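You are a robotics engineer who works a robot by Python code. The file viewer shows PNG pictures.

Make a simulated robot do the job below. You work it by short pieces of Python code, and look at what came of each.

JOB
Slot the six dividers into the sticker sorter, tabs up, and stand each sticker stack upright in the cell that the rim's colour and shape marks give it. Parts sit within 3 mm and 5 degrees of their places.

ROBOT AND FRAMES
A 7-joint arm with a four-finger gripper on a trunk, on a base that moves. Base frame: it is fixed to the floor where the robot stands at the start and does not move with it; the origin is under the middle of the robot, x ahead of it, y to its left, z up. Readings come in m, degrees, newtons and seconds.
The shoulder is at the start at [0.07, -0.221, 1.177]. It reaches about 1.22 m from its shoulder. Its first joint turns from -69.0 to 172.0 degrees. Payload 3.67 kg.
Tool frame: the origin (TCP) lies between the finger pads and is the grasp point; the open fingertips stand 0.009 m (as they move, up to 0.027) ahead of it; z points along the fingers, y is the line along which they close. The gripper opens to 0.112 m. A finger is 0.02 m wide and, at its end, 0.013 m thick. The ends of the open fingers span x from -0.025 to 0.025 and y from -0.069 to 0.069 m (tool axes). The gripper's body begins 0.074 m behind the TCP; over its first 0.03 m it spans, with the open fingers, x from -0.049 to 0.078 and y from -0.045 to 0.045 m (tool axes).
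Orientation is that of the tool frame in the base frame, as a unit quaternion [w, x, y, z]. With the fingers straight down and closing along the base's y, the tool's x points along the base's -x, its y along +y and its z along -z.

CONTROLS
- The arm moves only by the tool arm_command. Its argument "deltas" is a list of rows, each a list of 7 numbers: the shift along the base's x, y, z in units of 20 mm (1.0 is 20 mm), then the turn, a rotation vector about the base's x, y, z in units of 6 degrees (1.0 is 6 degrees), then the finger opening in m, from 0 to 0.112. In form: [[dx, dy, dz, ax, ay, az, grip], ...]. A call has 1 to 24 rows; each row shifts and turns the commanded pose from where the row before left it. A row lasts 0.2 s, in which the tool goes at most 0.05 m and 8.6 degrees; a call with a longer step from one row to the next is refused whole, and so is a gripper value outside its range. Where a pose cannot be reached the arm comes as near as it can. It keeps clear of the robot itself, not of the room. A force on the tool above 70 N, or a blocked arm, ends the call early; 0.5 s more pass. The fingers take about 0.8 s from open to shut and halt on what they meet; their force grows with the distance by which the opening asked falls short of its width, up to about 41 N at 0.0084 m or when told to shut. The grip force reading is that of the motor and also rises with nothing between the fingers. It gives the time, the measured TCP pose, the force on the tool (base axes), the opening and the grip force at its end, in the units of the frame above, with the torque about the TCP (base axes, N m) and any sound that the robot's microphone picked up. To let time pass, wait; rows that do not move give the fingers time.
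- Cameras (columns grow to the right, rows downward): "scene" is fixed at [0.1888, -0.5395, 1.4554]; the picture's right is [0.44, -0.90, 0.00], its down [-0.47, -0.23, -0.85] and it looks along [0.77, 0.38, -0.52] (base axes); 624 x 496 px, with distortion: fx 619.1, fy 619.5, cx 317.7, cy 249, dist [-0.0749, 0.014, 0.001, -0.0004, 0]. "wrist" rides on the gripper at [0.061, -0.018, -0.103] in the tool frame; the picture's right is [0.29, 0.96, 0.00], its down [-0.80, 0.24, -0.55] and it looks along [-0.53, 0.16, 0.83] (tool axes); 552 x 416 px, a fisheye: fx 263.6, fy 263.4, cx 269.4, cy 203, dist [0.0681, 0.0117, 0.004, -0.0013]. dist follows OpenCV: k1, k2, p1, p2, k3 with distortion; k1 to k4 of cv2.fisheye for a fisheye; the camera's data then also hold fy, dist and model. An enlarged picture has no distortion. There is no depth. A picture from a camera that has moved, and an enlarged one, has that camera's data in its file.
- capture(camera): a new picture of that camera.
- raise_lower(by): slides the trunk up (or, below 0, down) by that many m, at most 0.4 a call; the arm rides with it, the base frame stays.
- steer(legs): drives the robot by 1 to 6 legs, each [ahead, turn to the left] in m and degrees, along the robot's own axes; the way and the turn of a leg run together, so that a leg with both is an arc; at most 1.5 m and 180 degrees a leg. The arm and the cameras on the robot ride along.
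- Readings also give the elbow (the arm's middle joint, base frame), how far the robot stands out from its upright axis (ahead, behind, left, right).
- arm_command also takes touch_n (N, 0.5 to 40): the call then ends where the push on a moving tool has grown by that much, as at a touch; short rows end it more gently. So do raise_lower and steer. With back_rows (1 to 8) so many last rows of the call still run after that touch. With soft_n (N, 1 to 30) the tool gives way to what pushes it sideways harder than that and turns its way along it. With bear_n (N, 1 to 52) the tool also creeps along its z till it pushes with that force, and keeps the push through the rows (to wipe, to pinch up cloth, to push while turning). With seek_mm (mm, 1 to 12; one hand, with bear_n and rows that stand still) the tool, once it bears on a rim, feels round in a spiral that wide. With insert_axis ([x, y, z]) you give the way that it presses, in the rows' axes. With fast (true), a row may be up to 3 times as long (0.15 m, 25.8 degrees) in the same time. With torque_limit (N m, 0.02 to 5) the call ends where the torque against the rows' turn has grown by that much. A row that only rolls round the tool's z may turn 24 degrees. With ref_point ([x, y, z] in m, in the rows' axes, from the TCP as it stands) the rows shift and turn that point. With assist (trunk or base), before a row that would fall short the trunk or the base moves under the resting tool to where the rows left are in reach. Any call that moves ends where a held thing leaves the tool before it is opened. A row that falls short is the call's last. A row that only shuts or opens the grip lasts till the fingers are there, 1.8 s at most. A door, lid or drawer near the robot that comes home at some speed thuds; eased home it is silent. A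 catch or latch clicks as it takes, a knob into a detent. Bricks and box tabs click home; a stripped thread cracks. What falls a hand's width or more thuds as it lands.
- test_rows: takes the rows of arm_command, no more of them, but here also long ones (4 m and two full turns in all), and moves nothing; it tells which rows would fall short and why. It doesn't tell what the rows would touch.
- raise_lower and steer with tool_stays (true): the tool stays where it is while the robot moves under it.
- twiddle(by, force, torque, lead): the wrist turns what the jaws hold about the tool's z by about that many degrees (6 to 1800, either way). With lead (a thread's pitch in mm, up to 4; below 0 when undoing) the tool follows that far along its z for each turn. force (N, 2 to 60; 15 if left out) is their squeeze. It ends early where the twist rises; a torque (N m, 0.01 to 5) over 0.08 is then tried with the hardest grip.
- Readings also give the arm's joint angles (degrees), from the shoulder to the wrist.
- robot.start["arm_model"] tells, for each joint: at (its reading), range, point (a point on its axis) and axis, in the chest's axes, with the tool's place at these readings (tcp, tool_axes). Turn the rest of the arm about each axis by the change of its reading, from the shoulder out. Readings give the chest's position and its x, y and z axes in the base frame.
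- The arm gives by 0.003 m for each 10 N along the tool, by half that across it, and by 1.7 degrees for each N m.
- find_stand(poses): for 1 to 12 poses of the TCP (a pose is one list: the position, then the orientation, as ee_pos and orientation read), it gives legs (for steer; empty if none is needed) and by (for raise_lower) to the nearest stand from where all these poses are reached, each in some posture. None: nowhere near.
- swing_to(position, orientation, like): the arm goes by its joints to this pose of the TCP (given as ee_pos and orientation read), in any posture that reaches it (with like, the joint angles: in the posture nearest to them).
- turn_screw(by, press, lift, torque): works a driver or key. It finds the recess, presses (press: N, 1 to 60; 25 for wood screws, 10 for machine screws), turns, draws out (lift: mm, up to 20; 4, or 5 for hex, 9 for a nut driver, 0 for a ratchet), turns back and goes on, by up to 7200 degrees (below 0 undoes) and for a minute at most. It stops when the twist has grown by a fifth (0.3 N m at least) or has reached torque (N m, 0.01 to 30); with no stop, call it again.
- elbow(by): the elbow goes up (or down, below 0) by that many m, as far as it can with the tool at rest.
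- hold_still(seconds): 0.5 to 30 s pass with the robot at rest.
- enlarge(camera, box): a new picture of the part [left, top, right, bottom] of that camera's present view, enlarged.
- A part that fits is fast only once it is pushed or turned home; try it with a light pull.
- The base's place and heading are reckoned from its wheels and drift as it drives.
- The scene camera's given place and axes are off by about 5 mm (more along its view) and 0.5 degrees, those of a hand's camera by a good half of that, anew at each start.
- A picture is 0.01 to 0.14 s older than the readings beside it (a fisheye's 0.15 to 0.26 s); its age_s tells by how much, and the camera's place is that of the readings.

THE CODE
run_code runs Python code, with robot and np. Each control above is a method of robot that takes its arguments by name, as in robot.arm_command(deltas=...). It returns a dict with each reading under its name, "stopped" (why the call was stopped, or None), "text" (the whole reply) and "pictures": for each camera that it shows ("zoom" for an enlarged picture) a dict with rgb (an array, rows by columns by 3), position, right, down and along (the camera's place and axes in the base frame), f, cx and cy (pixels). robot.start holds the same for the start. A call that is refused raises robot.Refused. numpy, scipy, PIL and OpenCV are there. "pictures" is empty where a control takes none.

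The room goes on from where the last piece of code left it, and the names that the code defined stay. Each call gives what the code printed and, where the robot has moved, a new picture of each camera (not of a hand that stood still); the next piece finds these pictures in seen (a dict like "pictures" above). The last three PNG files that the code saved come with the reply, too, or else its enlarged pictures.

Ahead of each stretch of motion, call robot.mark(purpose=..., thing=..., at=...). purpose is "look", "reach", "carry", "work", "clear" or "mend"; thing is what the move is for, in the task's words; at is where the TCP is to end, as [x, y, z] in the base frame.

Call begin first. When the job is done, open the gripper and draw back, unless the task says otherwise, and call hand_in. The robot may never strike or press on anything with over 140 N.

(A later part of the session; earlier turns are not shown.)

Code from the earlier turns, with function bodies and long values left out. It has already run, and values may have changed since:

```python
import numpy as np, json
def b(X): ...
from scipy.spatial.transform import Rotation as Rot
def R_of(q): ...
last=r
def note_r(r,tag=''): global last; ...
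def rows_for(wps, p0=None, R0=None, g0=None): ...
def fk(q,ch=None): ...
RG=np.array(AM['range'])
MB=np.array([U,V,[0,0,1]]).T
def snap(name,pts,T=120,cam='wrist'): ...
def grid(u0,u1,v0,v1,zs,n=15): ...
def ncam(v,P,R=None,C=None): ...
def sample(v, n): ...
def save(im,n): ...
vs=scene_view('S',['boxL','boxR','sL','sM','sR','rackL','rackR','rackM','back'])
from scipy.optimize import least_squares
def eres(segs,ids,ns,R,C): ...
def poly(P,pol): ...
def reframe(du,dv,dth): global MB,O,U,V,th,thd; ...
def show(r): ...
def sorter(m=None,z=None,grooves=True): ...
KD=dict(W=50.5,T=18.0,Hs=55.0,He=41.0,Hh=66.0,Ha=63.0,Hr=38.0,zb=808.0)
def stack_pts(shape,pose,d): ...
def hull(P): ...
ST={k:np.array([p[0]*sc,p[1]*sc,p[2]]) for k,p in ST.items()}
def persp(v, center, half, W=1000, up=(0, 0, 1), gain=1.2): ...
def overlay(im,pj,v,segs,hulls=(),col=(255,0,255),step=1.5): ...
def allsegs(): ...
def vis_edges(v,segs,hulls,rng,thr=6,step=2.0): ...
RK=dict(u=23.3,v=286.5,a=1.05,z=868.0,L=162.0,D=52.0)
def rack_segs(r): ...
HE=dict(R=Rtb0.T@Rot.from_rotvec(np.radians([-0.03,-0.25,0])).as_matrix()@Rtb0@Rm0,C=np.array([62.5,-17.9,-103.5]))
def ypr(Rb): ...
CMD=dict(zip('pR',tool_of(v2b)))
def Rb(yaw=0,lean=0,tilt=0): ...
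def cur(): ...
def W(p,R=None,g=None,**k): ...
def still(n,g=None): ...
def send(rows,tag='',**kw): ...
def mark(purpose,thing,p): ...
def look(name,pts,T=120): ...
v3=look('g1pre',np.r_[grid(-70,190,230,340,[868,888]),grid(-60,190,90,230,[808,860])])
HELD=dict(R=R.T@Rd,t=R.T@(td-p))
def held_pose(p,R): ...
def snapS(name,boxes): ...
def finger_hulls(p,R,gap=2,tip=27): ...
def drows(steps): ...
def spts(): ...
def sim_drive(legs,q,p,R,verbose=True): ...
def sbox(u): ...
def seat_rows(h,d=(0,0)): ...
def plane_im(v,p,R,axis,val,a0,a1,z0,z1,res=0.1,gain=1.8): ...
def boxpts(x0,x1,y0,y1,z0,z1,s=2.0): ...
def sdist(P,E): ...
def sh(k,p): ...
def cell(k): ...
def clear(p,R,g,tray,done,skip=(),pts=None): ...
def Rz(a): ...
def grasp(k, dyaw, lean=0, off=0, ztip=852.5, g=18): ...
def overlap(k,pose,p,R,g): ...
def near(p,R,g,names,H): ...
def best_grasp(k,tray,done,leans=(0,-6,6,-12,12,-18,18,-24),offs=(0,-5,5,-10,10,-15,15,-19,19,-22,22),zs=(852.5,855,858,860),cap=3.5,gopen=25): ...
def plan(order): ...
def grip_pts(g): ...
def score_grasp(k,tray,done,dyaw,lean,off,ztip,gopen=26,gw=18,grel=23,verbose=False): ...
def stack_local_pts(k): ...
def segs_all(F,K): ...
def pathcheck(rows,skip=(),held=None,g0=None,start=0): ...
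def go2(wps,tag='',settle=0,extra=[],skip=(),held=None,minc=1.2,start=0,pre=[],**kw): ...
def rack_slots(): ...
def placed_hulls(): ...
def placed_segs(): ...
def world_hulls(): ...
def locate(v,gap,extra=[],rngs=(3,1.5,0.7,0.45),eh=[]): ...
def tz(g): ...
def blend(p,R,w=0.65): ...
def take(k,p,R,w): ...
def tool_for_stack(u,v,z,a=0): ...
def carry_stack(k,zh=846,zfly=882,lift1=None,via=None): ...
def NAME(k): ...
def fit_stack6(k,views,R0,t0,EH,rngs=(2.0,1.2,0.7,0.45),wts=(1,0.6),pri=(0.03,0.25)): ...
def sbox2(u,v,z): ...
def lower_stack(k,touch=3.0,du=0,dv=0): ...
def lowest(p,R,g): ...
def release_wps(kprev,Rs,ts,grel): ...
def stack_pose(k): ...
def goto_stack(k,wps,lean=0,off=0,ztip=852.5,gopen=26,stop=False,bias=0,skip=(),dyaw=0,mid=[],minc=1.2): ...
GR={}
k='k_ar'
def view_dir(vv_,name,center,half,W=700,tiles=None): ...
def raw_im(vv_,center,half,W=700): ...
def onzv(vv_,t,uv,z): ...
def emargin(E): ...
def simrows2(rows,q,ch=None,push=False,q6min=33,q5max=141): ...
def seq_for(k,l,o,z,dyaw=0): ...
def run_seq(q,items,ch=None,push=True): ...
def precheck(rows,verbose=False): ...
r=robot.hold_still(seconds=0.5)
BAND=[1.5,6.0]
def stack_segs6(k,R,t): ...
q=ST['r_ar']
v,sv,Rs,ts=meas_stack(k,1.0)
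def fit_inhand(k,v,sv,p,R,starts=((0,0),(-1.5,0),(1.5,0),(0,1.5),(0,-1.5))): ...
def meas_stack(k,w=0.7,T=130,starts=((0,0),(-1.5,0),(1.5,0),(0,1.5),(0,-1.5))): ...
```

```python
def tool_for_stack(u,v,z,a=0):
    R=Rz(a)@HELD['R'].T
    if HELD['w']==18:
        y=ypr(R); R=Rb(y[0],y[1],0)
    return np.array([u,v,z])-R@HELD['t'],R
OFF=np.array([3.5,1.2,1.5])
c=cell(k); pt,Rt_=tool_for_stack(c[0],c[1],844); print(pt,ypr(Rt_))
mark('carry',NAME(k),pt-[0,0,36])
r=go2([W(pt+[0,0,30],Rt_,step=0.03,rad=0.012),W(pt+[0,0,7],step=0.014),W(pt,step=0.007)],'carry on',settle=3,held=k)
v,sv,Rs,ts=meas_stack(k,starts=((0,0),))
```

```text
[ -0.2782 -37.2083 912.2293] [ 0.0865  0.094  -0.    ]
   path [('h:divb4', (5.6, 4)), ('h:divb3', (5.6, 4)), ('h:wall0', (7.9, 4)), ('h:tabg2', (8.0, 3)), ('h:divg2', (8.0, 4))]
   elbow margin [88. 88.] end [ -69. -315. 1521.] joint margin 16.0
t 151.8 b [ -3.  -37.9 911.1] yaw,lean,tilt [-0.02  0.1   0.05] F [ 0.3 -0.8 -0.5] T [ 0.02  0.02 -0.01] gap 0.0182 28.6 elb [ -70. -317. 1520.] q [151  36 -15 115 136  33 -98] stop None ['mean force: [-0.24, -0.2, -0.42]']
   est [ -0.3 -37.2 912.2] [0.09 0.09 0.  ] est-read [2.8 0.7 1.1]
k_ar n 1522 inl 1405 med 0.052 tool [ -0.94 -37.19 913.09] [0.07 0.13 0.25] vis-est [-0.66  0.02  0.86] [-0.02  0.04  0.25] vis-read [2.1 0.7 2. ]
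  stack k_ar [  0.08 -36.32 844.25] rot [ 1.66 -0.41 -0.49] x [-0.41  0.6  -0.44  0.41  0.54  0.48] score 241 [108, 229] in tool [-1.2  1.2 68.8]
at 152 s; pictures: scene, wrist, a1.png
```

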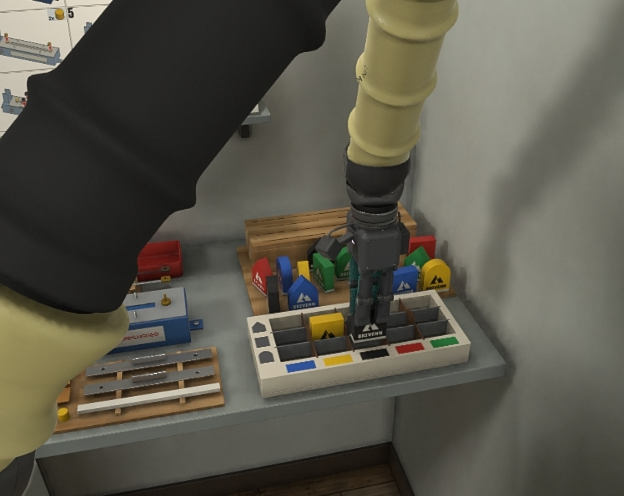

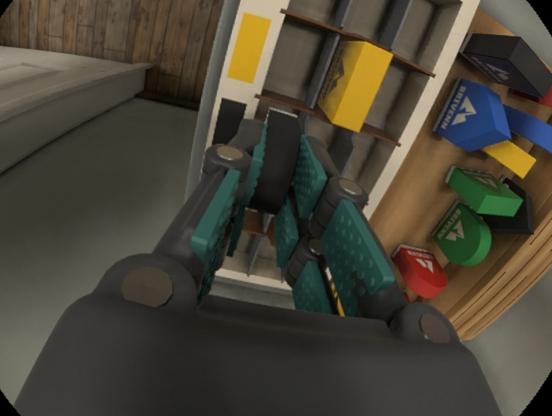

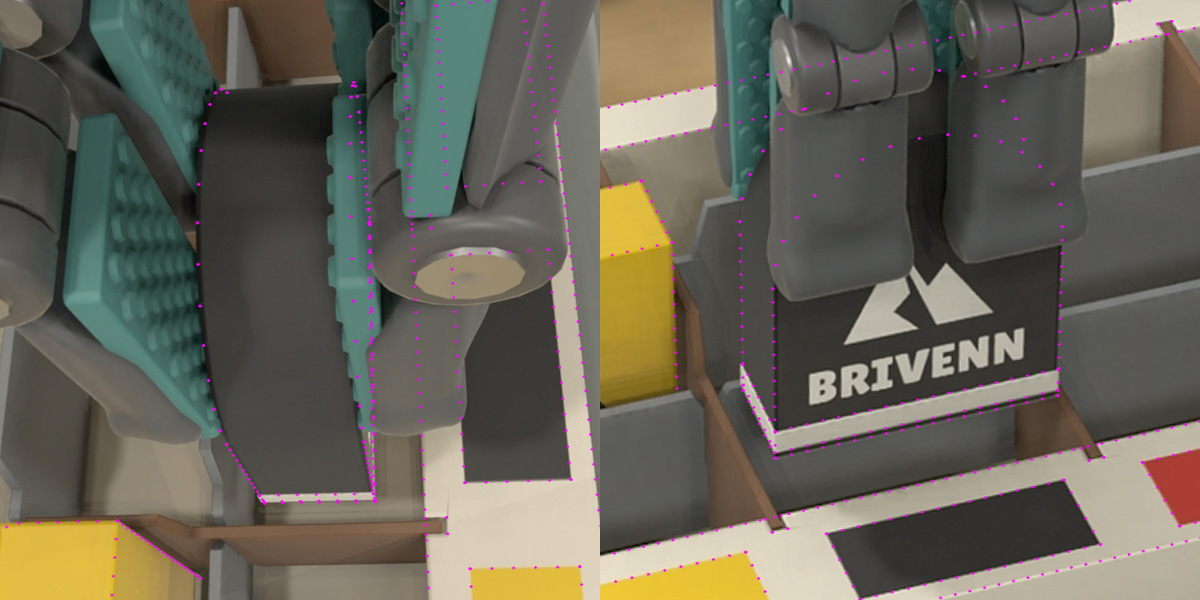

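```python
r,ts=lower_stack(k)
v,sv,Rs,ts=meas_stack(k,1.0,starts=((0,0),))
```

```text
path [('tabg2', (1.9, 8)), ('h:divb4', (2.0, 8)), ('h:divb3', (2.0, 8)), ('tabb4', (4.1, 8)), ('tabb3', (4.6, 8))]
   elbow margin [82. 60.] end [ -39. -314. 1488.] joint margin 19.0
t 154.3 b [ -2.5 -36.7 876.9] yaw,lean,tilt [ 0.49  0.45 -0.42] F [-0.8  0.4  0.7] T [ 0.02 -0.04 -0.03] gap 0.0182 28.3 elb [ -58. -299. 1500.] q [147  37 -14 114 135  30 -98] stop stopped in row 10: the force on the tool changed by as much as was asked; the commanded pose now lies on the row's line, as far along as the tool got []
   est [  1.  -35.5 878.4] [ 0.49  0.45 -0.42] est-read [3.5 1.2 1.5]
   stack est [  1.6 -33.9 809.6]
k_ar n 1286 inl 1204 med 0.051 tool [ -0.49 -36.52 878.12] [ 0.57  0.61 -0.23] vis-est [-1.48 -0.98 -0.28] [0.08 0.16 0.19] vis-read [2.  0.2 1.2]
  stack k_ar [  0.57 -34.28 813.57] rot [3.6  0.21 0.15] x [-0.69 -4.25  0.12 -0.43 -1.46 -0.17] score 60 [53, 33] in tool [-1.8  2.  64.5]
at 154 s; pictures: scene, wrist, a1.png
```

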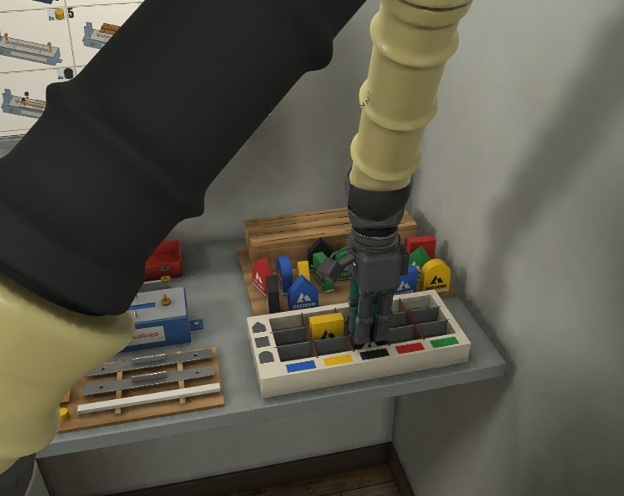

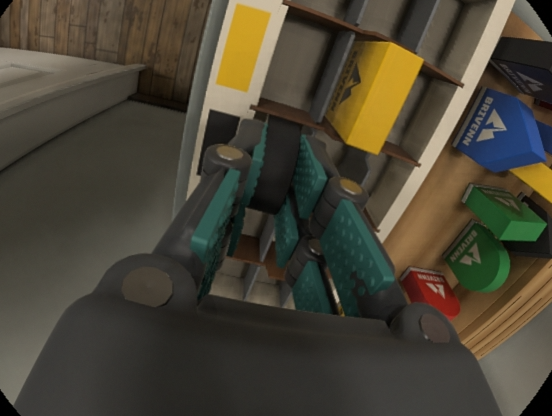

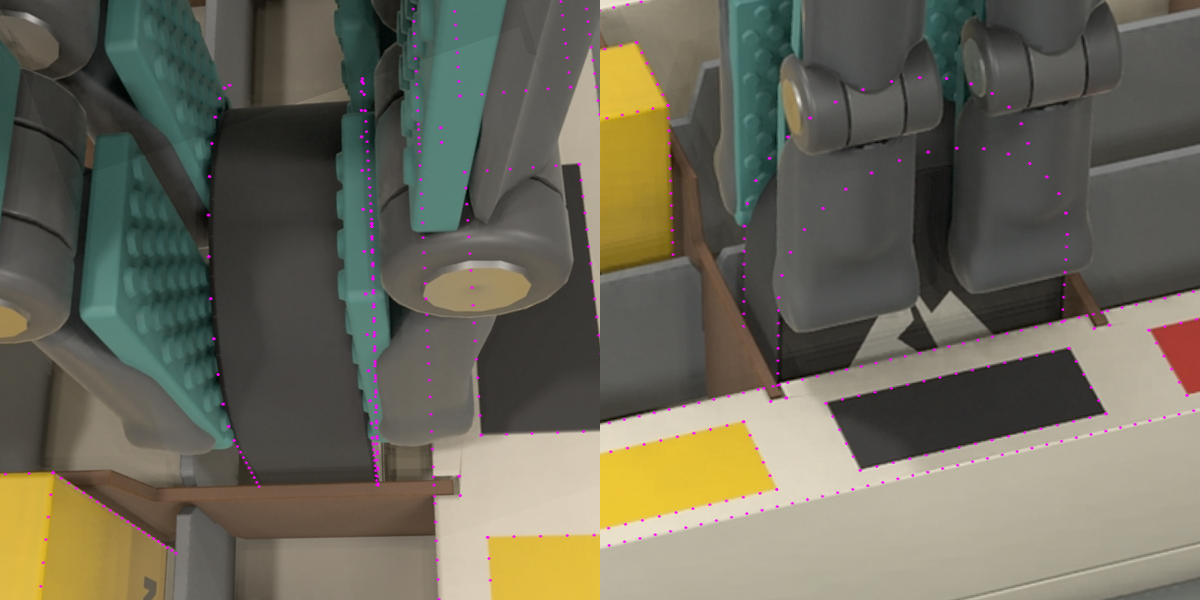

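```python
OFF=np.array([2.8,0.8,1.4])
def seat_look(k):
    Rs,ts=held_pose(CMD['p'],CMD['R']); c=ts
    v=snap(k+' seat',np.r_[grid(-160,150,-80,65,[838],10),grid(c[0]-40,c[0]+120,90,200,[850],3)],130); v['R']=CMD['R']@HE['R']; v['C']=CMD['p']+CMD['R']@HE['C']
    p,R=locate(v,HELD['w'],placed_segs(),eh=[stack_segs6(k,Rs,ts)[1]],rngs=(4,2,1,0.5)); blend(p,R,0.9)
    Rs,ts=held_pose(p,R); print('  seated',k,np.round(ts,1),np.round(np.degrees(Rot.from_matrix(Rs).as_rotvec()),1)); return Rs,ts
k='b_ho'
goto_stack(k,release_wps('k_ar',np.eye(3),[0.6,-35.3],23),lean=-6,ztip=853.5,gopen=25.5)
r=carry_stack(k,zh=844)
v,sv,Rs,ts=meas_stack(k)
```

```text
t 154.9 b [ -3.9 -39.1 876.3] yaw,lean,tilt [ 0.49  0.45 -0.42] F [ 1.  -0.5  0.6] T [-0.01 -0.    0.02] gap 0.0225 0.0 elb [ -58. -299. 1500.] q [147  37 -14 114 135  30 -98] stop None ['mean force: [0.22, 0.02, 0.08]']
   est [ -0.5 -36.5 878.1] [ 0.57  0.61 -0.23] est-read [3.4 2.6 1.8]
   path [('y_ho', (3.6, 9)), ('k_ar@', (10.0, 2)), ('k_sq', (11.6, 9)), ('sorter', (13.2, 9)), ('y_sq@', (16.2, 2))]
   elbow margin [81. 75.] end [-129. -175. 1491.] joint margin 19.0
t 157.9 b [-74.6 104.7 878.6] yaw,lean,tilt [ 0.44 -6.1   0.06] F [0.9 0.7 1.3] T [-0.05 -0.06  0.01] gap 0.0182 28.4 elb [-146. -160. 1498.] q [136  22  -3 106 139  30 -87] stop None ['mean force: [0.04, 0.19, 0.11]']
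   est [-74.3 104.8 879.5] [ 0.67 -6.    0.  ] est-read [0.3 0.1 0.9]
   path [('h:wall2', (6.0, 8)), ('h:divb1', (6.0, 8)), ('h:wall1', (8.0, 8)), ('h:divg1', (8.0, 8)), ('h:y_ho', (12.1, 2))]
   elbow margin [209. 190.] end [-140. -226. 1539.] joint margin 21.0
t 160.4 b [-116.9   33.3  913.7] yaw,lean,tilt [-0.07 -6.46 -0.01] F [ 0.6 -1.4  0.1] T [0.01 0.01 0.02] gap 0.0182 28.2 elb [-182. -200. 1552.] q [145  19  -6 119 137  26 -82] stop None ['mean force: [-0.07, 0.04, -0.76]']
   est [-114.7   36.   915.5] [ 0. -6.  0.] est-read [2.1 2.7 1.8]
b_ho n 1310 inl 1186 med 0.044 tool [-115.24   34.25  915.45] [ 0.01 -6.37  0.14] vis-est [-0.51 -1.75 -0.01] [ 0.01 -0.37  0.14] vis-read [1.6 1.  1.7]
  stack b_ho [-114.03   34.22  844.06] rot [ 0.02 -0.47  0.08] x [ 2.05 -0.28 -0.1  -0.01 -0.16 -0.07] score 303 [159, 230] in tool [ 6.7  0.1 71.1]
at 160 s; pictures: scene, wrist, a1.png
```

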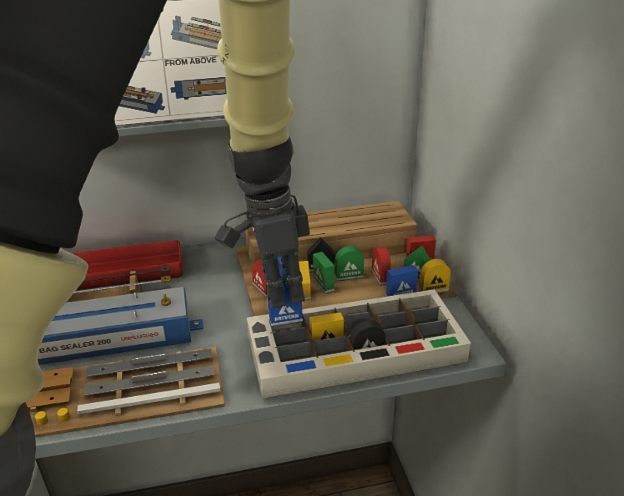

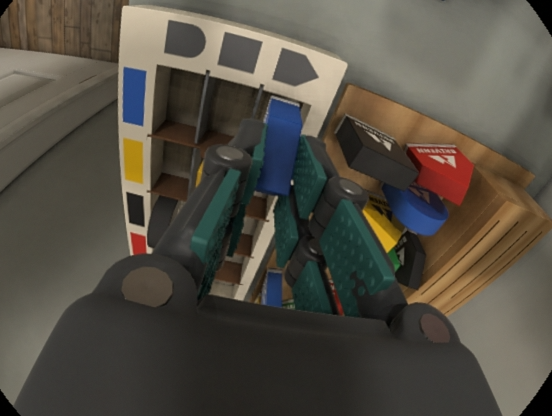

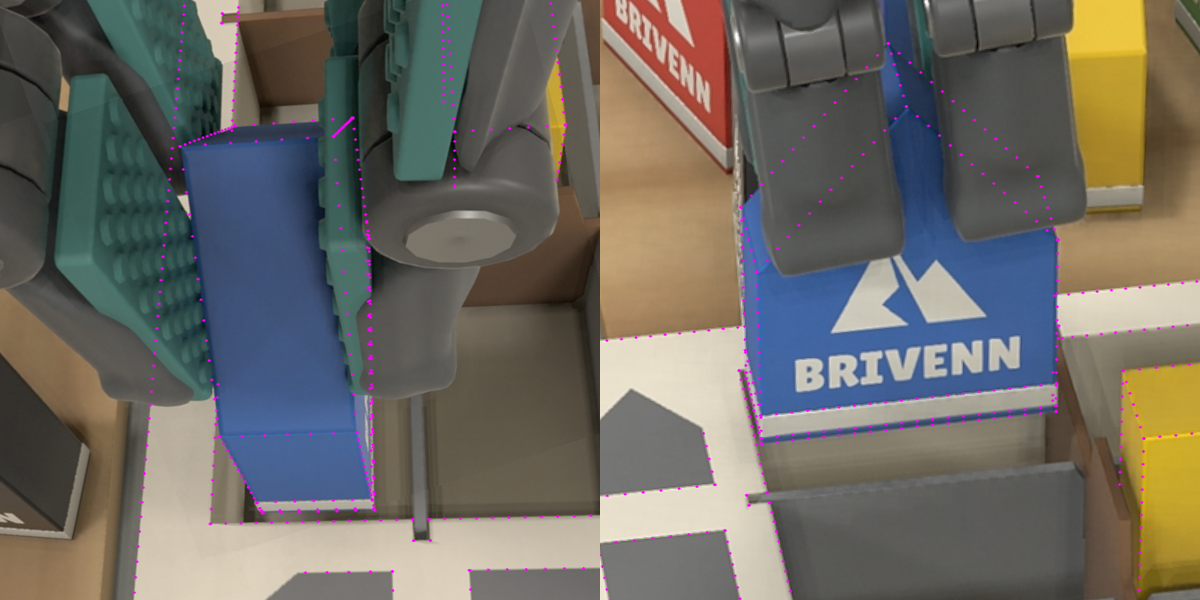

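```python
r,ts=lower_stack(k)
Rs,ts=seat_look(k)
save(robot.enlarge(camera='scene',box=[245,270,409,400])['pictures']['zoom']['rgb'],'a1')
```

```text
path [('h:wall2', (2.0, 8)), ('h:divb1', (2.0, 8)), ('y_sq@', (4.0, 5)), ('tabb1', (6.1, 8)), ('h:divg1', (7.2, 0))]
   elbow margin [236. 156.] end [ -98. -224. 1500.] joint margin 26.0
t 163.0 b [-112.7   36.   877.4] yaw,lean,tilt [-0.08 -5.8  -0.08] F [-0.5  0.2  0.9] T [-0.01 -0.01 -0.02] gap 0.0182 28.1 elb [-173. -176. 1533.] q [140  19  -7 118 136  23 -81] stop stopped in row 11: the force on the tool changed by as much as was asked; the commanded pose now lies on the row's line, as far along as the tool got []
   est [-109.9   36.8  878.8] [-0.08 -5.8  -0.08] est-read [2.8 0.8 1.4]
   stack est [-109.4   37.   807.4]
b_ho seat n 1062 inl 964 med 0.04 tool [-111.84   36.26  879.9 ] [-0.02 -5.86  0.06] vis-est [-1.93 -0.5   1.1 ] [ 0.06 -0.07  0.14] vis-read [0.9 0.3 2.5]
  seated b_ho [-111.3   36.3  808.5] [0.1 0.  0.1]
at 163 s; pictures: scene, wrist, a1.png
```

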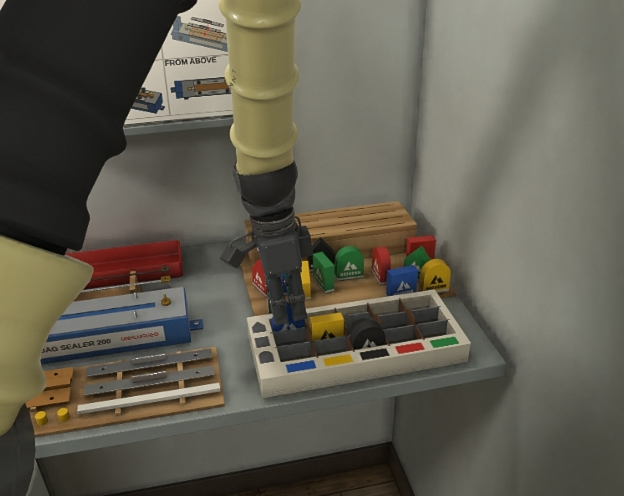

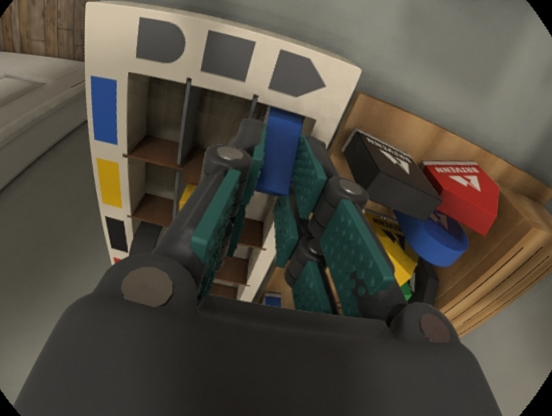

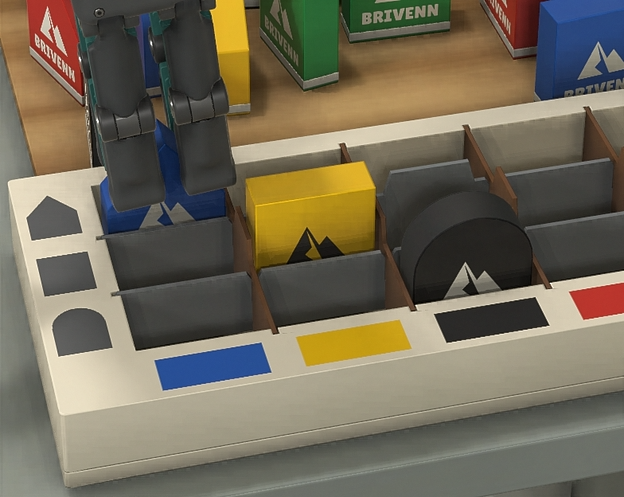

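```python
wps=release_wps(k,Rs,ts,24); p=CMD['p'].copy()
r=go2([wps[0],W(p+[0,0,56],step=0.02)],'up',start=2)
legs=[[0,-52],[-0.125,0],[0,62]]
q,ch=sim_drive(legs,np.array(last['joint angles']),*cur())
```

```text
t 163.6 b [-114.8   35.1  878.2] yaw,lean,tilt [-0.08 -5.8  -0.08] F [-0.9 -0.3 -0.2] T [-0.04 -0.02 -0.01] gap 0.0245 0.0 elb [-174. -177. 1528.] q [140  19  -6 118 136  23 -81] stop None ['mean force: [-0.13, 0.24, 0.26]']
   est [-111.6   36.3  879.8] [-0.02 -5.86  0.05] est-read [3.1 1.3 1.6]
   path [('b_ho@', (6.4, 2)), ('y_sq@', (18.5, 2)), ('k_sq', (22.1, 2)), ('tabb1', (30.9, 2)), ('sorter', (40.8, 2))]
   elbow margin [222. 187.] end [-144. -238. 1551.] joint margin 23.0
t 164.9 b [-114.1   35.1  932.3] yaw,lean,tilt [-0.08 -5.8  -0.08] F [ 0.2 -0.3 -0.2] T [ 0.04  0.03 -0.01] gap 0.0245 0.1 elb [-171. -220. 1559.] q [146  21  -6 118 137  28 -83] stop None []
   est [-111.6   36.3  935.8] [-0.02 -5.86  0.05] est-read [2.4 1.2 3.5]
 leg [-661. -474. 1177.] shoulder [-508. -649. 1177.] elbow [-203. -333. 1457.] [128. -16.  40.  86. 142.  47. -92.]
 leg [-775. -525. 1177.] shoulder [-622. -699. 1177.] elbow [-275. -367. 1378.] [ 117.  -16.   38.   65.  142.   57. -103.]
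 leg [-775. -525. 1177.] shoulder [-549. -472. 1177.] elbow [-206. -274. 1517.] [152.  38. -17. 107. 133.  37. -92.]
 max elbow u -168.0 min v -367.0
at 165 s; pictures: scene, wrist
```

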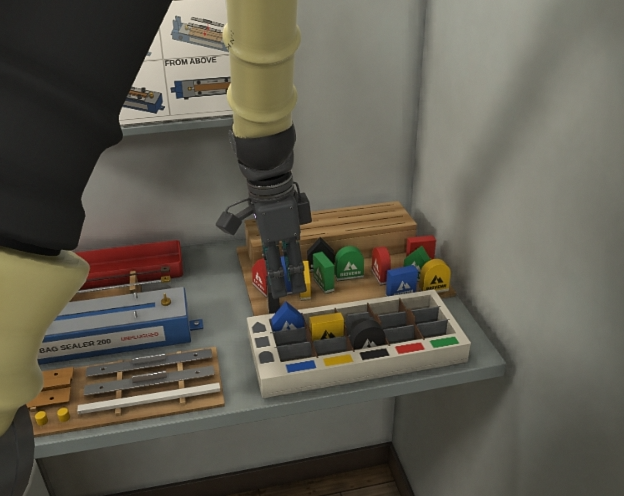

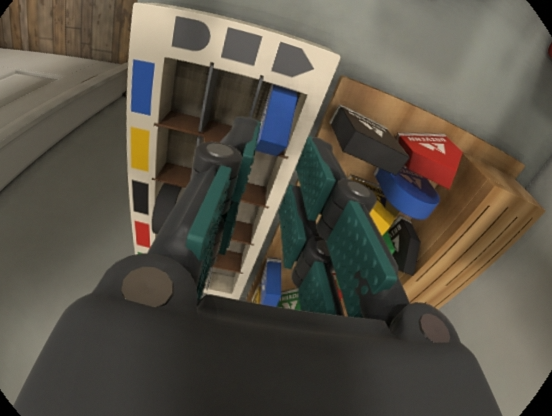

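```python
mark('mend','room for the elbow beside the door frame',CMD['p'])
r=robot.steer(legs=legs,tool_stays=True); note_r(r,'shift2'); show(r)
r=robot.hold_still(seconds=0.5); note_r(r,'hold')
CMD['p']=b(r['ee_pos'])+[2.2,1.0,1.8]; CMD['R']=MB.T@R_of(r['orientation'])
v=look('shift2',np.r_[grid(-170,150,-80,65,[838],10),grid(-150,100,90,230,[850],6)],130)
p,R=locate(v,24,placed_segs(),rngs=(5,3,1.5,0.6,0.4))
dR=np.degrees(Rot.from_matrix(v['R']@v['Rn'].T).as_rotvec()); print('dR',dR)
im,pj,_=persp(v,(-90,70,850),(140,110),1100,up=(0,1,0),gain=1.3); save(overlay(im,pj,v,allsegs()+placed_segs()+sorter(),world_hulls(),step=2.5),'a1')
```

```text
t 184.6 b [-119.1   40.7  933.3] yaw,lean,tilt [ 0.53 -6.06 -0.3 ] F [ 0.8 -0.1 -0.5] T [0.   0.04 0.05] gap 0.0245 0.1 elb [-213. -263. 1521.] q [152  38 -18 107 133  36 -91] stop None []
shift2 n 1482 inl 1370 med 0.04 tool [-118.33   43.19  934.66] [ 0.49 -6.05 -0.11] vis-est [-1.22  1.18 -0.64] [-0.05 -0.04  0.03] vis-read [1.  2.2 1.2]
dR [-0.1223 -0.1892 -0.1206]
at 185 s; pictures: scene, wrist, a1.png
```

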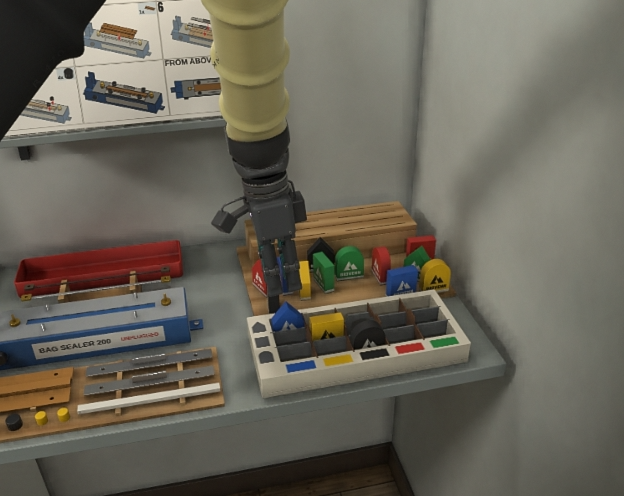

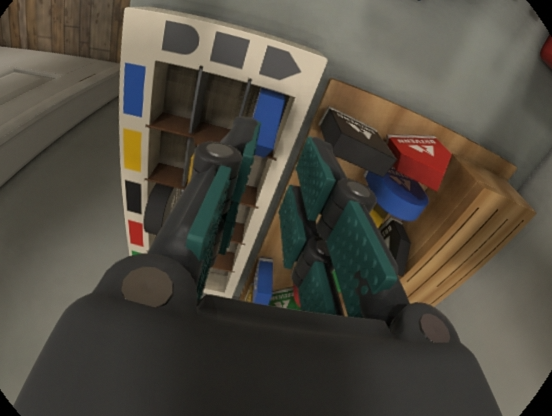

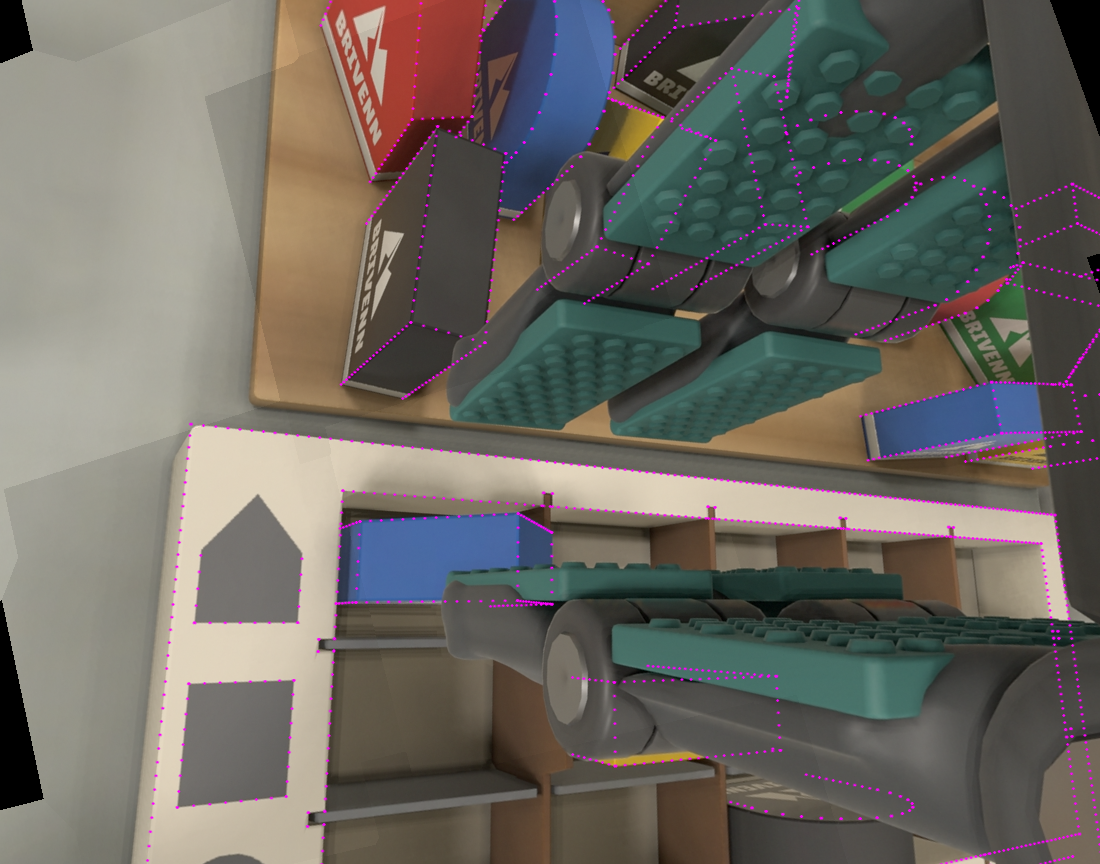

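```python
blend(p,R,0.9); reframe(0,0,0.1); OFF=np.array([1.3,1.6,1.5])
k='k_sq'
goto_stack(k,[],ztip=854,gopen=30)
r=carry_stack(k,zh=855)
v,sv,Rs,ts=meas_stack(k)
```

```text
path [('r_ho', (13.1, 16)), ('b_ar', (14.5, 16)), ('b_ho@', (16.7, 5)), ('sorter', (18.7, 14)), ('y_ho', (20.3, 14))]
   elbow margin [251. 242.] end [-191. -211. 1452.] joint margin 15.0
t 189.5 b [-124.   111.2  879.2] yaw,lean,tilt [-95.48  -0.11   0.03] F [ 0.9  0.4 -0.9] T [-0.    0.03  0.  ] gap 0.0181 28.0 elb [-179. -220. 1446.] q [141  43  -8  96 138  41   0] stop None ['mean force: [0.04, 0.2, 0.23]']
   est [-121.8  111.3  880.1] [-95.37   0.     0.  ] est-read [2.2 0.1 0.9]
   path [('h:tabb3', (5.2, 17)), ('h:tabb4', (5.2, 17)), ('h:y_sq@', (6.1, 17)), ('h:tabg1', (8.0, 17)), ('h:tabg2', (8.0, 17))]
   elbow margin [79. 79.] end [ -69. -421. 1371.] joint margin -1.0
t 193.9 b [  0.   -1.4 925.5] yaw,lean,tilt [ 0.03 -0.26 -0.25] F [-0.5  0.  -0.7] T [ 0.02  0.01 -0.02] gap 0.0181 28.3 elb [-110. -376. 1434.] q [ 162   56  -22   97  126   51 -101] stop None ['mean force: [0.04, 0.31, -0.55]']
   est [  0.    0.  927.1] [-0.  0.  0.] est-read [-0.   1.4  1.6]
k_sq n 1321 inl 1178 med 0.056 tool [  1.79   0.2  925.99] [ 0.09 -0.15 -0.  ] vis-est [ 1.79  0.2  -1.11] [ 0.09 -0.15 -0.  ] vis-read [1.8 1.6 0.5]
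  stack k_sq [  2.89  -0.82 854.15] rot [-0.49 -0.3  -0.37] x [-0.78 -0.25 -0.15 -0.58  0.49  0.46] score 239 [112, 220] in tool [-0.9 -1.  71.8]
at 194 s; pictures: scene, wrist, a1.png
```

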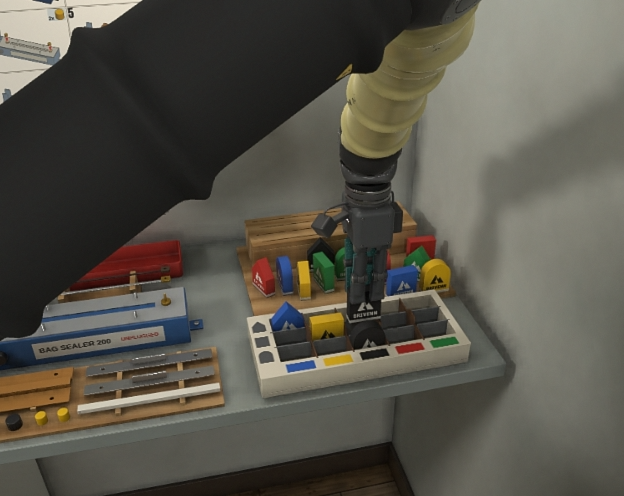

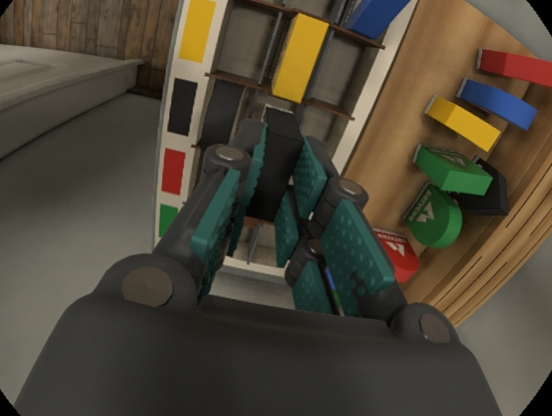

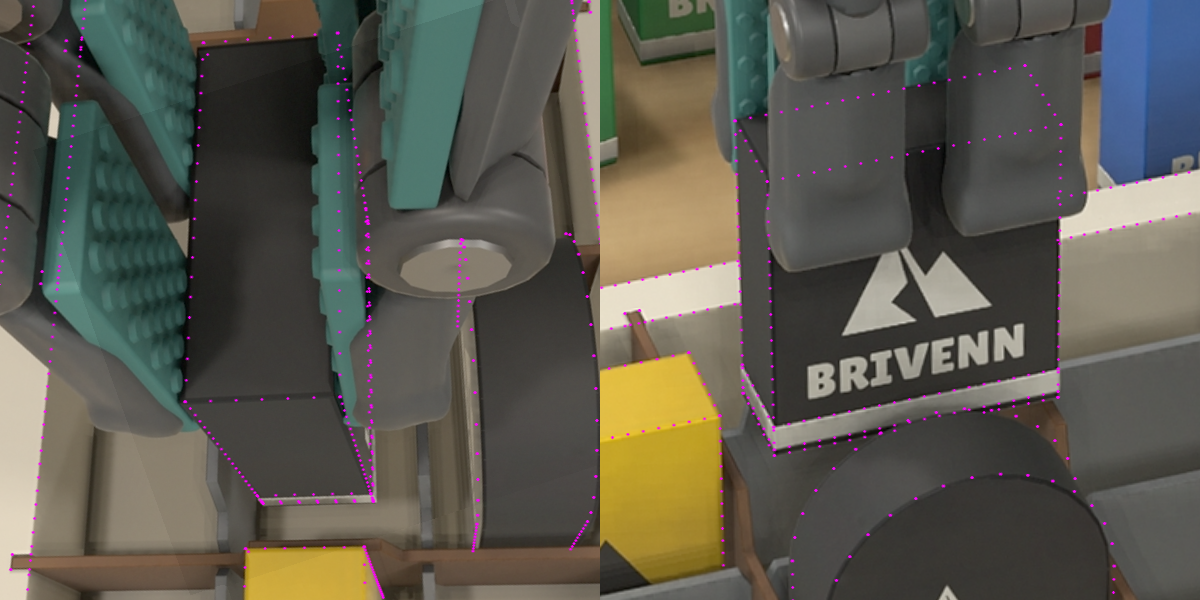

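```python
def lower_stack(k,touch=3.0,du=0,dv=0):
    c=cell(k); pt,Rt_=tool_for_stack(c[0]+du,c[1]+dv,808); p=CMD['p'].copy(); d=np.linalg.norm(pt[:2]-p[:2])
    first=[W([pt[0],pt[1],p[2]-1.5],Rt_,step=0.0025),W([pt[0],pt[1],p[2]-5],step=0.0035)] if d>1.5 else [W([pt[0],pt[1],p[2]-3],Rt_,step=0.005)]
    rows=rows_for(first+[W(pt+[0,0,3],step=0.005)])+drows([[0,0,-1.5],[0,0,-1.2],[0,0,-1.0],[0,0,-0.8],[0,0,-0.5]])+still(2)
    pathcheck(rows[:-5],held=k); precheck(rows)
    r=send(rows,'lower '+k,touch_n=touch); Rs,ts=held_pose(CMD['p'],CMD['R']); print('   stack est',np.round(ts,1)); return r,ts
def sview(): save(robot.enlarge(camera='scene',box=[245,225,475,405])['pictures']['zoom']['rgb'],'a1')
r,ts=lower_stack(k)
Rs,ts=seat_look(k); sview()
```

```text
path [('h:tabb4', (1.9, 1)), ('h:tabb3', (2.0, 11)), ('h:divb4', (2.0, 11)), ('h:divb3', (2.0, 11)), ('tabb4', (4.2, 11))]
   elbow margin [104. 104.] end [ -93. -358. 1408.] joint margin 8.0
t 197.7 b [ -1.4   1.9 879. ] yaw,lean,tilt [ 0.54  0.1  -0.21] F [-0.   0.3  1.1] T [ 0.05 -0.04  0.02] gap 0.0181 28.8 elb [ -97. -362. 1409.] q [ 157   58  -19   96  125   48 -100] stop stopped in row 16: the force on the tool changed by as much as was asked; the commanded pose now lies on the row's line, as far along as the tool got []
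   est [ -0.1   3.5 880.5] [ 0.54  0.1  -0.21] est-read [1.3 1.6 1.5]
   stack est [  0.7   2.7 808.7]
k_sq seat n 1301 inl 1207 med 0.055 tool [ -0.39   2.46 880.65] [0.41 0.32 0.  ] vis-est [-0.27 -1.01  0.15] [-0.13  0.23  0.21] vis-read [1.  0.6 1.6]
  seated k_sq [  0.1   1.4 808.8] [-0.5  0.2 -0.1]
at 198 s; pictures: scene, wrist, a1.png
```

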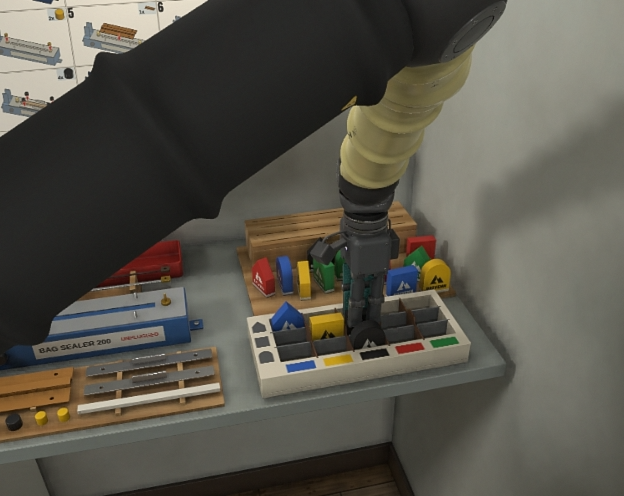

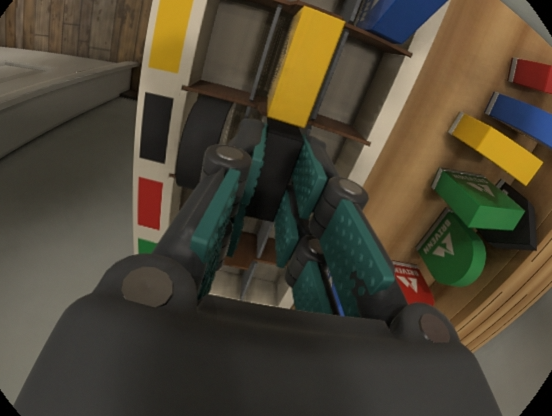

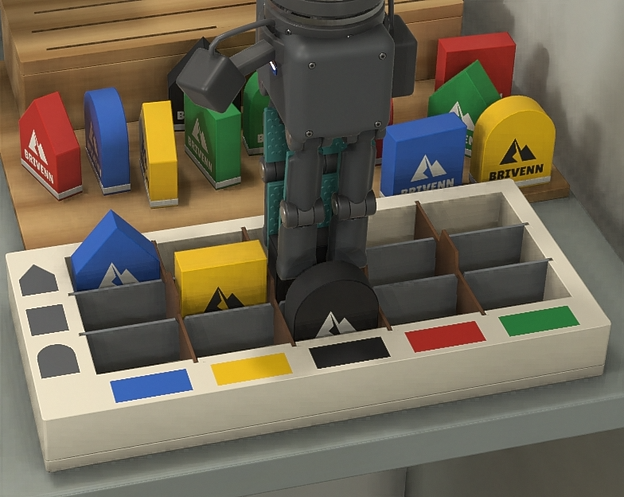

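```python
def pre_look(k):
    q=ST[k]; v=look(k+' pre',np.r_[grid(q[0]-90,q[0]+90,60,240,[808,860],7),grid(-170,150,-80,65,[838],6)],130)
    p,R=locate(v,GR['g'],placed_segs(),rngs=(4,2,1,0.5)); blend(p,R,0.7)
    im,pj,_=persp(v,(q[0],q[1],850),(70,60),900,up=-R[:,0],gain=1.3); save(overlay(im,pj,v,allsegs()+placed_segs()+rack_segs(RK),world_hulls(),step=2.5),'a1'); return v
k='r_ho'
r=goto_stack(k,release_wps('k_sq',Rs,ts,23),lean=6,off=-19,ztip=853,gopen=24.5,stop=True,bias=-0.8)
v=pre_look(k); po=GR['p']+GR['R'][:,1]*GR['bias']; print(clear(po,GR['R'],24.5,list(ST),[])[1])
```

```text
t 198.2 b [ -2.9   0.8 878.7] yaw,lean,tilt [ 0.54  0.05 -0.1 ] F [-0.3  0.3  0.6] T [-0.02  0.01  0.02] gap 0.0223 0.1 elb [ -97. -362. 1409.] q [ 157   58  -19   96  125   48 -100] stop None ['mean force: [0.1, -0.04, 0.56]']
   est [ -0.4   2.6 880.6] [ 0.42  0.3  -0.02] est-read [2.6 1.8 1.9]
   path [('r_ho', (3.1, 12)), ('b_ar', (8.5, 12)), ('y_ho', (9.5, 9)), ('k_ar@', (10.2, 2)), ('rack', (13.8, 12))]
   elbow margin [108. 108.] end [-184. -199. 1432.] joint margin 10.0
t 201.5 b [-139.5  190.4  906.4] yaw,lean,tilt [-69.59   5.74  -0.14] F [-0.   0.3 -0.5] T [-0.01 -0.01  0.04] gap 0.0235 0.1 elb [-183. -203. 1433.] q [137  43   0  89 141  42 -27] stop None ['mean force: [0.04, 0.06, 0.43]']
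   est [-134.7  192.2  906.7] [-69.49   6.     0.  ] est-read [4.8 1.8 0.3]
r_ho pre n 517 inl 462 med 0.067 tool [-136.44  192.15  906.87] [-69.62   5.69   0.16] vis-est [-1.72  0.    0.19] [-0.14 -0.31  0.16] vis-read [3.1 1.8 0.5]
[('r_ho', 2.4), ('b_ar', 2.5), ('rack', 4.0)]
at 202 s; pictures: scene, wrist, a1.png
```

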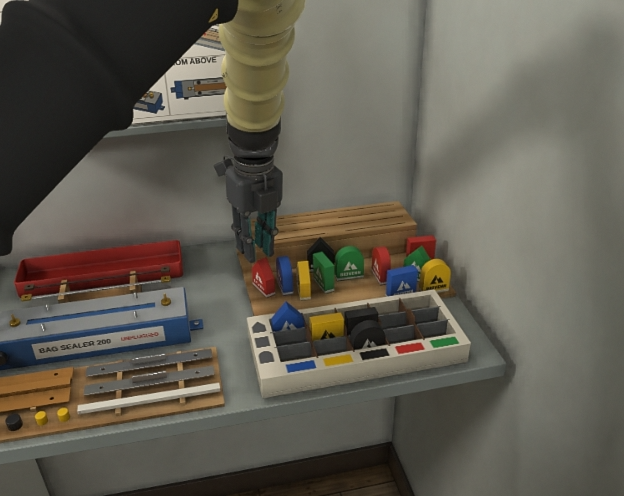

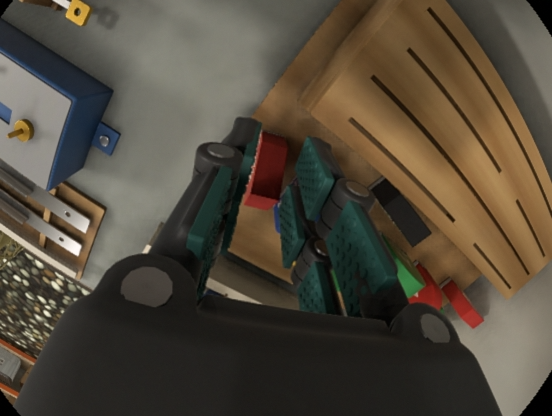

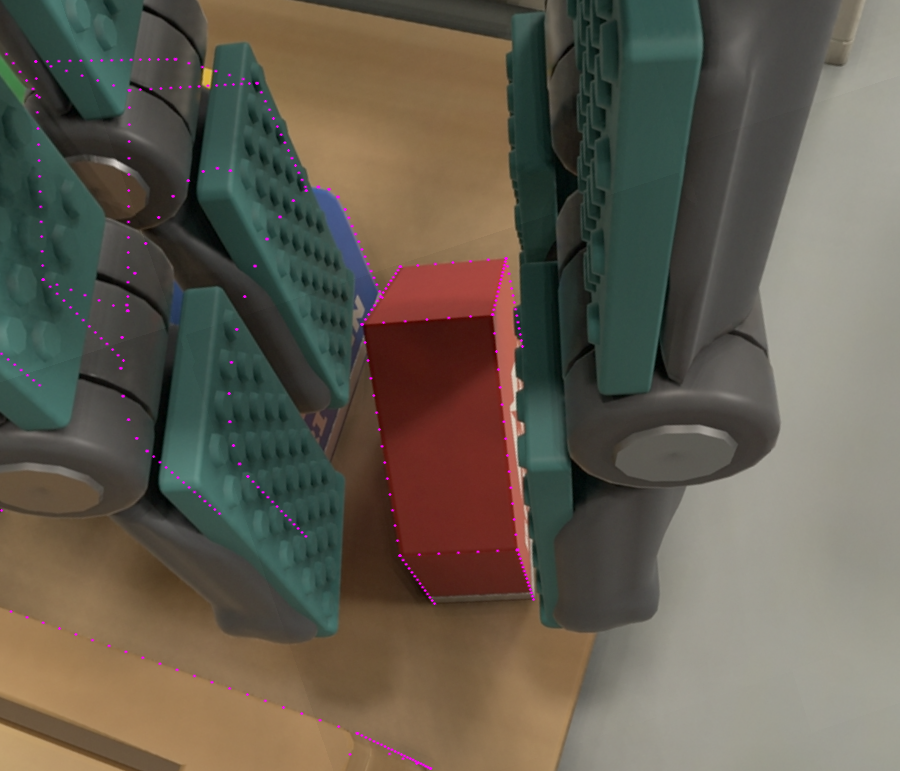

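```python
def down_grip(k,bias=None,g=0.011,check=False):
    pg,Rg=GR['p'],GR['R']; po=pg+Rg[:,1]*(GR['bias'] if bias is None else bias); p=CMD['p']
    r=go2([W([po[0],po[1],p[2]-3],Rg,step=0.003),W(po,step=0.005)],'down '+k,settle=2 if check else 1,skip=[k],touch_n=2.5,minc=0.8)
    assert not r['stopped'],r['stopped']
    if check: return
    grip_now(k,g)
def grip_now(k,g=0.011):
    r=send(still(1,g)+still(1,g),'grip'); assert 0.0155<r['finger_gap']<0.0195
    take(k,CMD['p'],CMD['R'],18)
down_grip(k,bias=-0.4)
p=CMD['p'].copy()
r=carry_stack(k,zh=844,via=[W(p+[0,0,30],step=0.02,rad=0.008),W(p+[-2,-45,76],step=0.03,rad=0.02)])
v,sv,Rs,ts=meas_stack(k)
```

```text
path [('b_ar', (2.5, 6)), ('rack', (4.0, 6)), ('shelf', (16.2, 0)), ('poster', (17.2, 0)), ('bracket', (27.9, 0))]
   elbow margin [239. 239.] end [-179. -190. 1414.] joint margin 23.0
t 203.8 b [-135.7  191.3  875.9] yaw,lean,tilt [-69.58   6.04  -0.31] F [-0.3  0.3 -0.3] T [-0.03  0.05  0.02] gap 0.0235 0.0 elb [-177. -191. 1417.] q [134  44   1  89 140  40 -26] stop None []
   est [-134.3  192.3  879. ] [-69.49   6.     0.  ] est-read [1.4 1.  3.1]
t 204.8 b [-135.6  191.   876.2] yaw,lean,tilt [-69.59   6.1   -0.21] F [1.  0.5 0.4] T [ 0.01 -0.02  0.  ] gap 0.0181 24.2 elb [-177. -195. 1414.] q [134  44   1  89 140  40 -27] stop None ['mean force: [-0.24, -0.04, -0.04]']
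   est [-134.3  192.3  879. ] [-69.49   6.     0.  ] est-read [1.2 1.3 2.8]
   path [('rack', (5.0, 1)), ('b_ar', (5.6, 1)), ('h:divb4', (6.0, 15)), ('h:divb2', (6.0, 15)), ('h:wall1', (8.0, 15))]
   elbow margin [69. 69.] end [ -59. -388. 1332.] joint margin 9.0
t 209.6 b [ 37.6  35.1 912.6] yaw,lean,tilt [-0.15  5.94 -0.49] F [ 0.2  0.2 -0.8] T [-0.03 -0.02  0.  ] gap 0.0181 24.7 elb [ -62. -392. 1343.] q [ 158   68   -7   86  121   64 -102] stop None ['mean force: [0.05, -0.11, -0.38]']
   est [ 39.7  36.  915. ] [-0.  6.  0.] est-read [2.1 0.9 2.4]
r_ho n 1164 inl 1020 med 0.069 tool [ 39.5   35.61 916.52] [-0.01  6.   -0.33] vis-est [-0.23 -0.39  1.56] [-0.01 -0.   -0.33] vis-read [1.9 0.5 3.9]
  stack r_ho [ 55.7   35.52 844.87] rot [ 0.02  0.11 -0.1 ] x [-0.1   0.64  0.12 -0.2   0.3   0.09] score 219 [36, 227] in tool [-23.6  -0.5  69.6]
at 210 s; pictures: scene, wrist, a1.png
```

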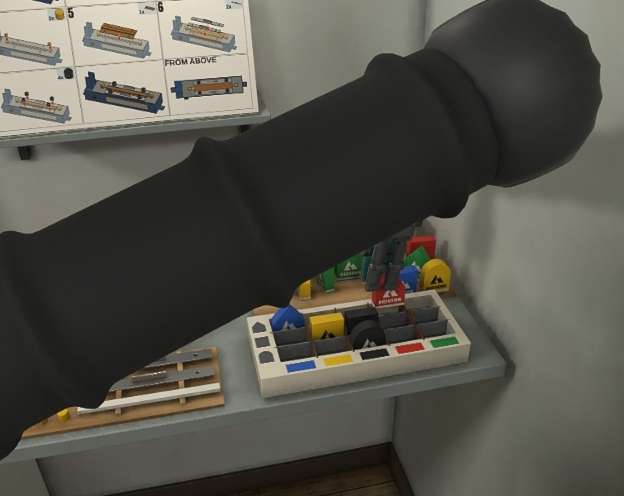

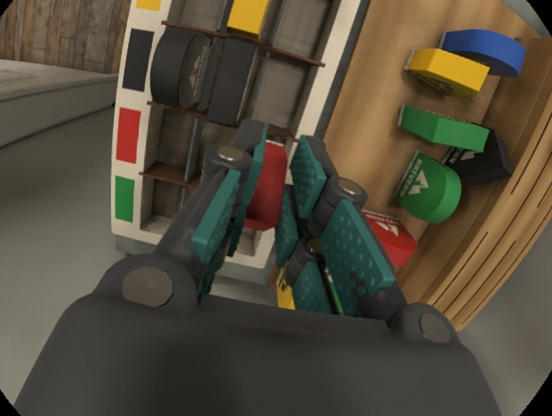

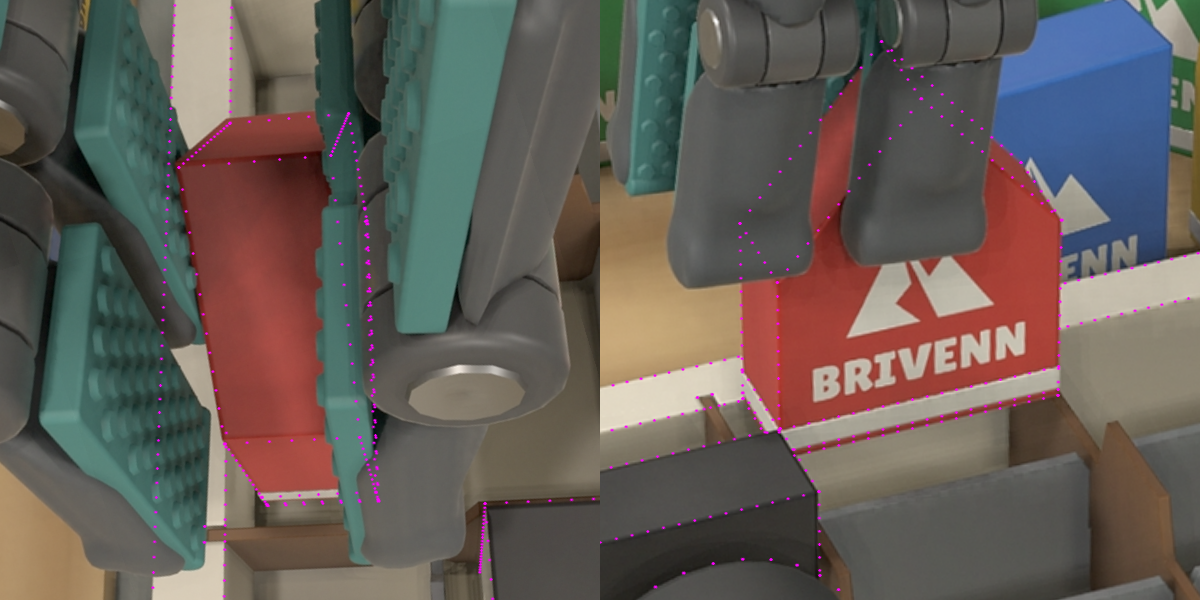

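```python
r,ts=lower_stack(k,dv=0.3)
Rs,ts=seat_look(k); sview()
print(clear(CMD['p'],CMD['R'],22.3,[],['k_sq'])[1])
```

```text
path [('h:divb2', (2.0, 8)), ('h:divb4', (2.0, 8)), ('k_sq@', (4.0, 8)), ('tabb4', (4.8, 8)), ('tabg1', (6.5, 8))]
   elbow margin [50. 50.] end [ -40. -379. 1319.] joint margin 13.0
t 211.9 b [ 38.4  35.6 877.4] yaw,lean,tilt [-0.06  5.64 -0.13] F [0.2 0.7 1. ] T [ 0.02 -0.01  0.  ] gap 0.0181 24.9 elb [ -61. -379. 1330.] q [ 154   68   -5   86  121   61 -103] stop stopped in row 9: the force on the tool changed by as much as was asked; the commanded pose now lies on the row's line, as far along as the tool got []
   est [ 39.7  37.2 878.9] [-0.06  5.64 -0.13] est-read [1.3 1.6 1.5]
   stack est [ 56.4  36.9 807.4]
r_ho seat n 1171 inl 1056 med 0.072 tool [ 40.65  35.79 879.07] [-0.02  5.77 -0.07] vis-est [ 0.94 -1.45  0.17] [0.04 0.13 0.06] vis-read [2.2 0.1 1.7]
  seated r_ho [ 57.1  35.4 807.5] [-0.2 -0.1 -0.1]
[('k_sq@', 2.5), ('tabb4', 3.9), ('tabg1', 5.7)]
at 212 s; pictures: scene, wrist, a1.png
```

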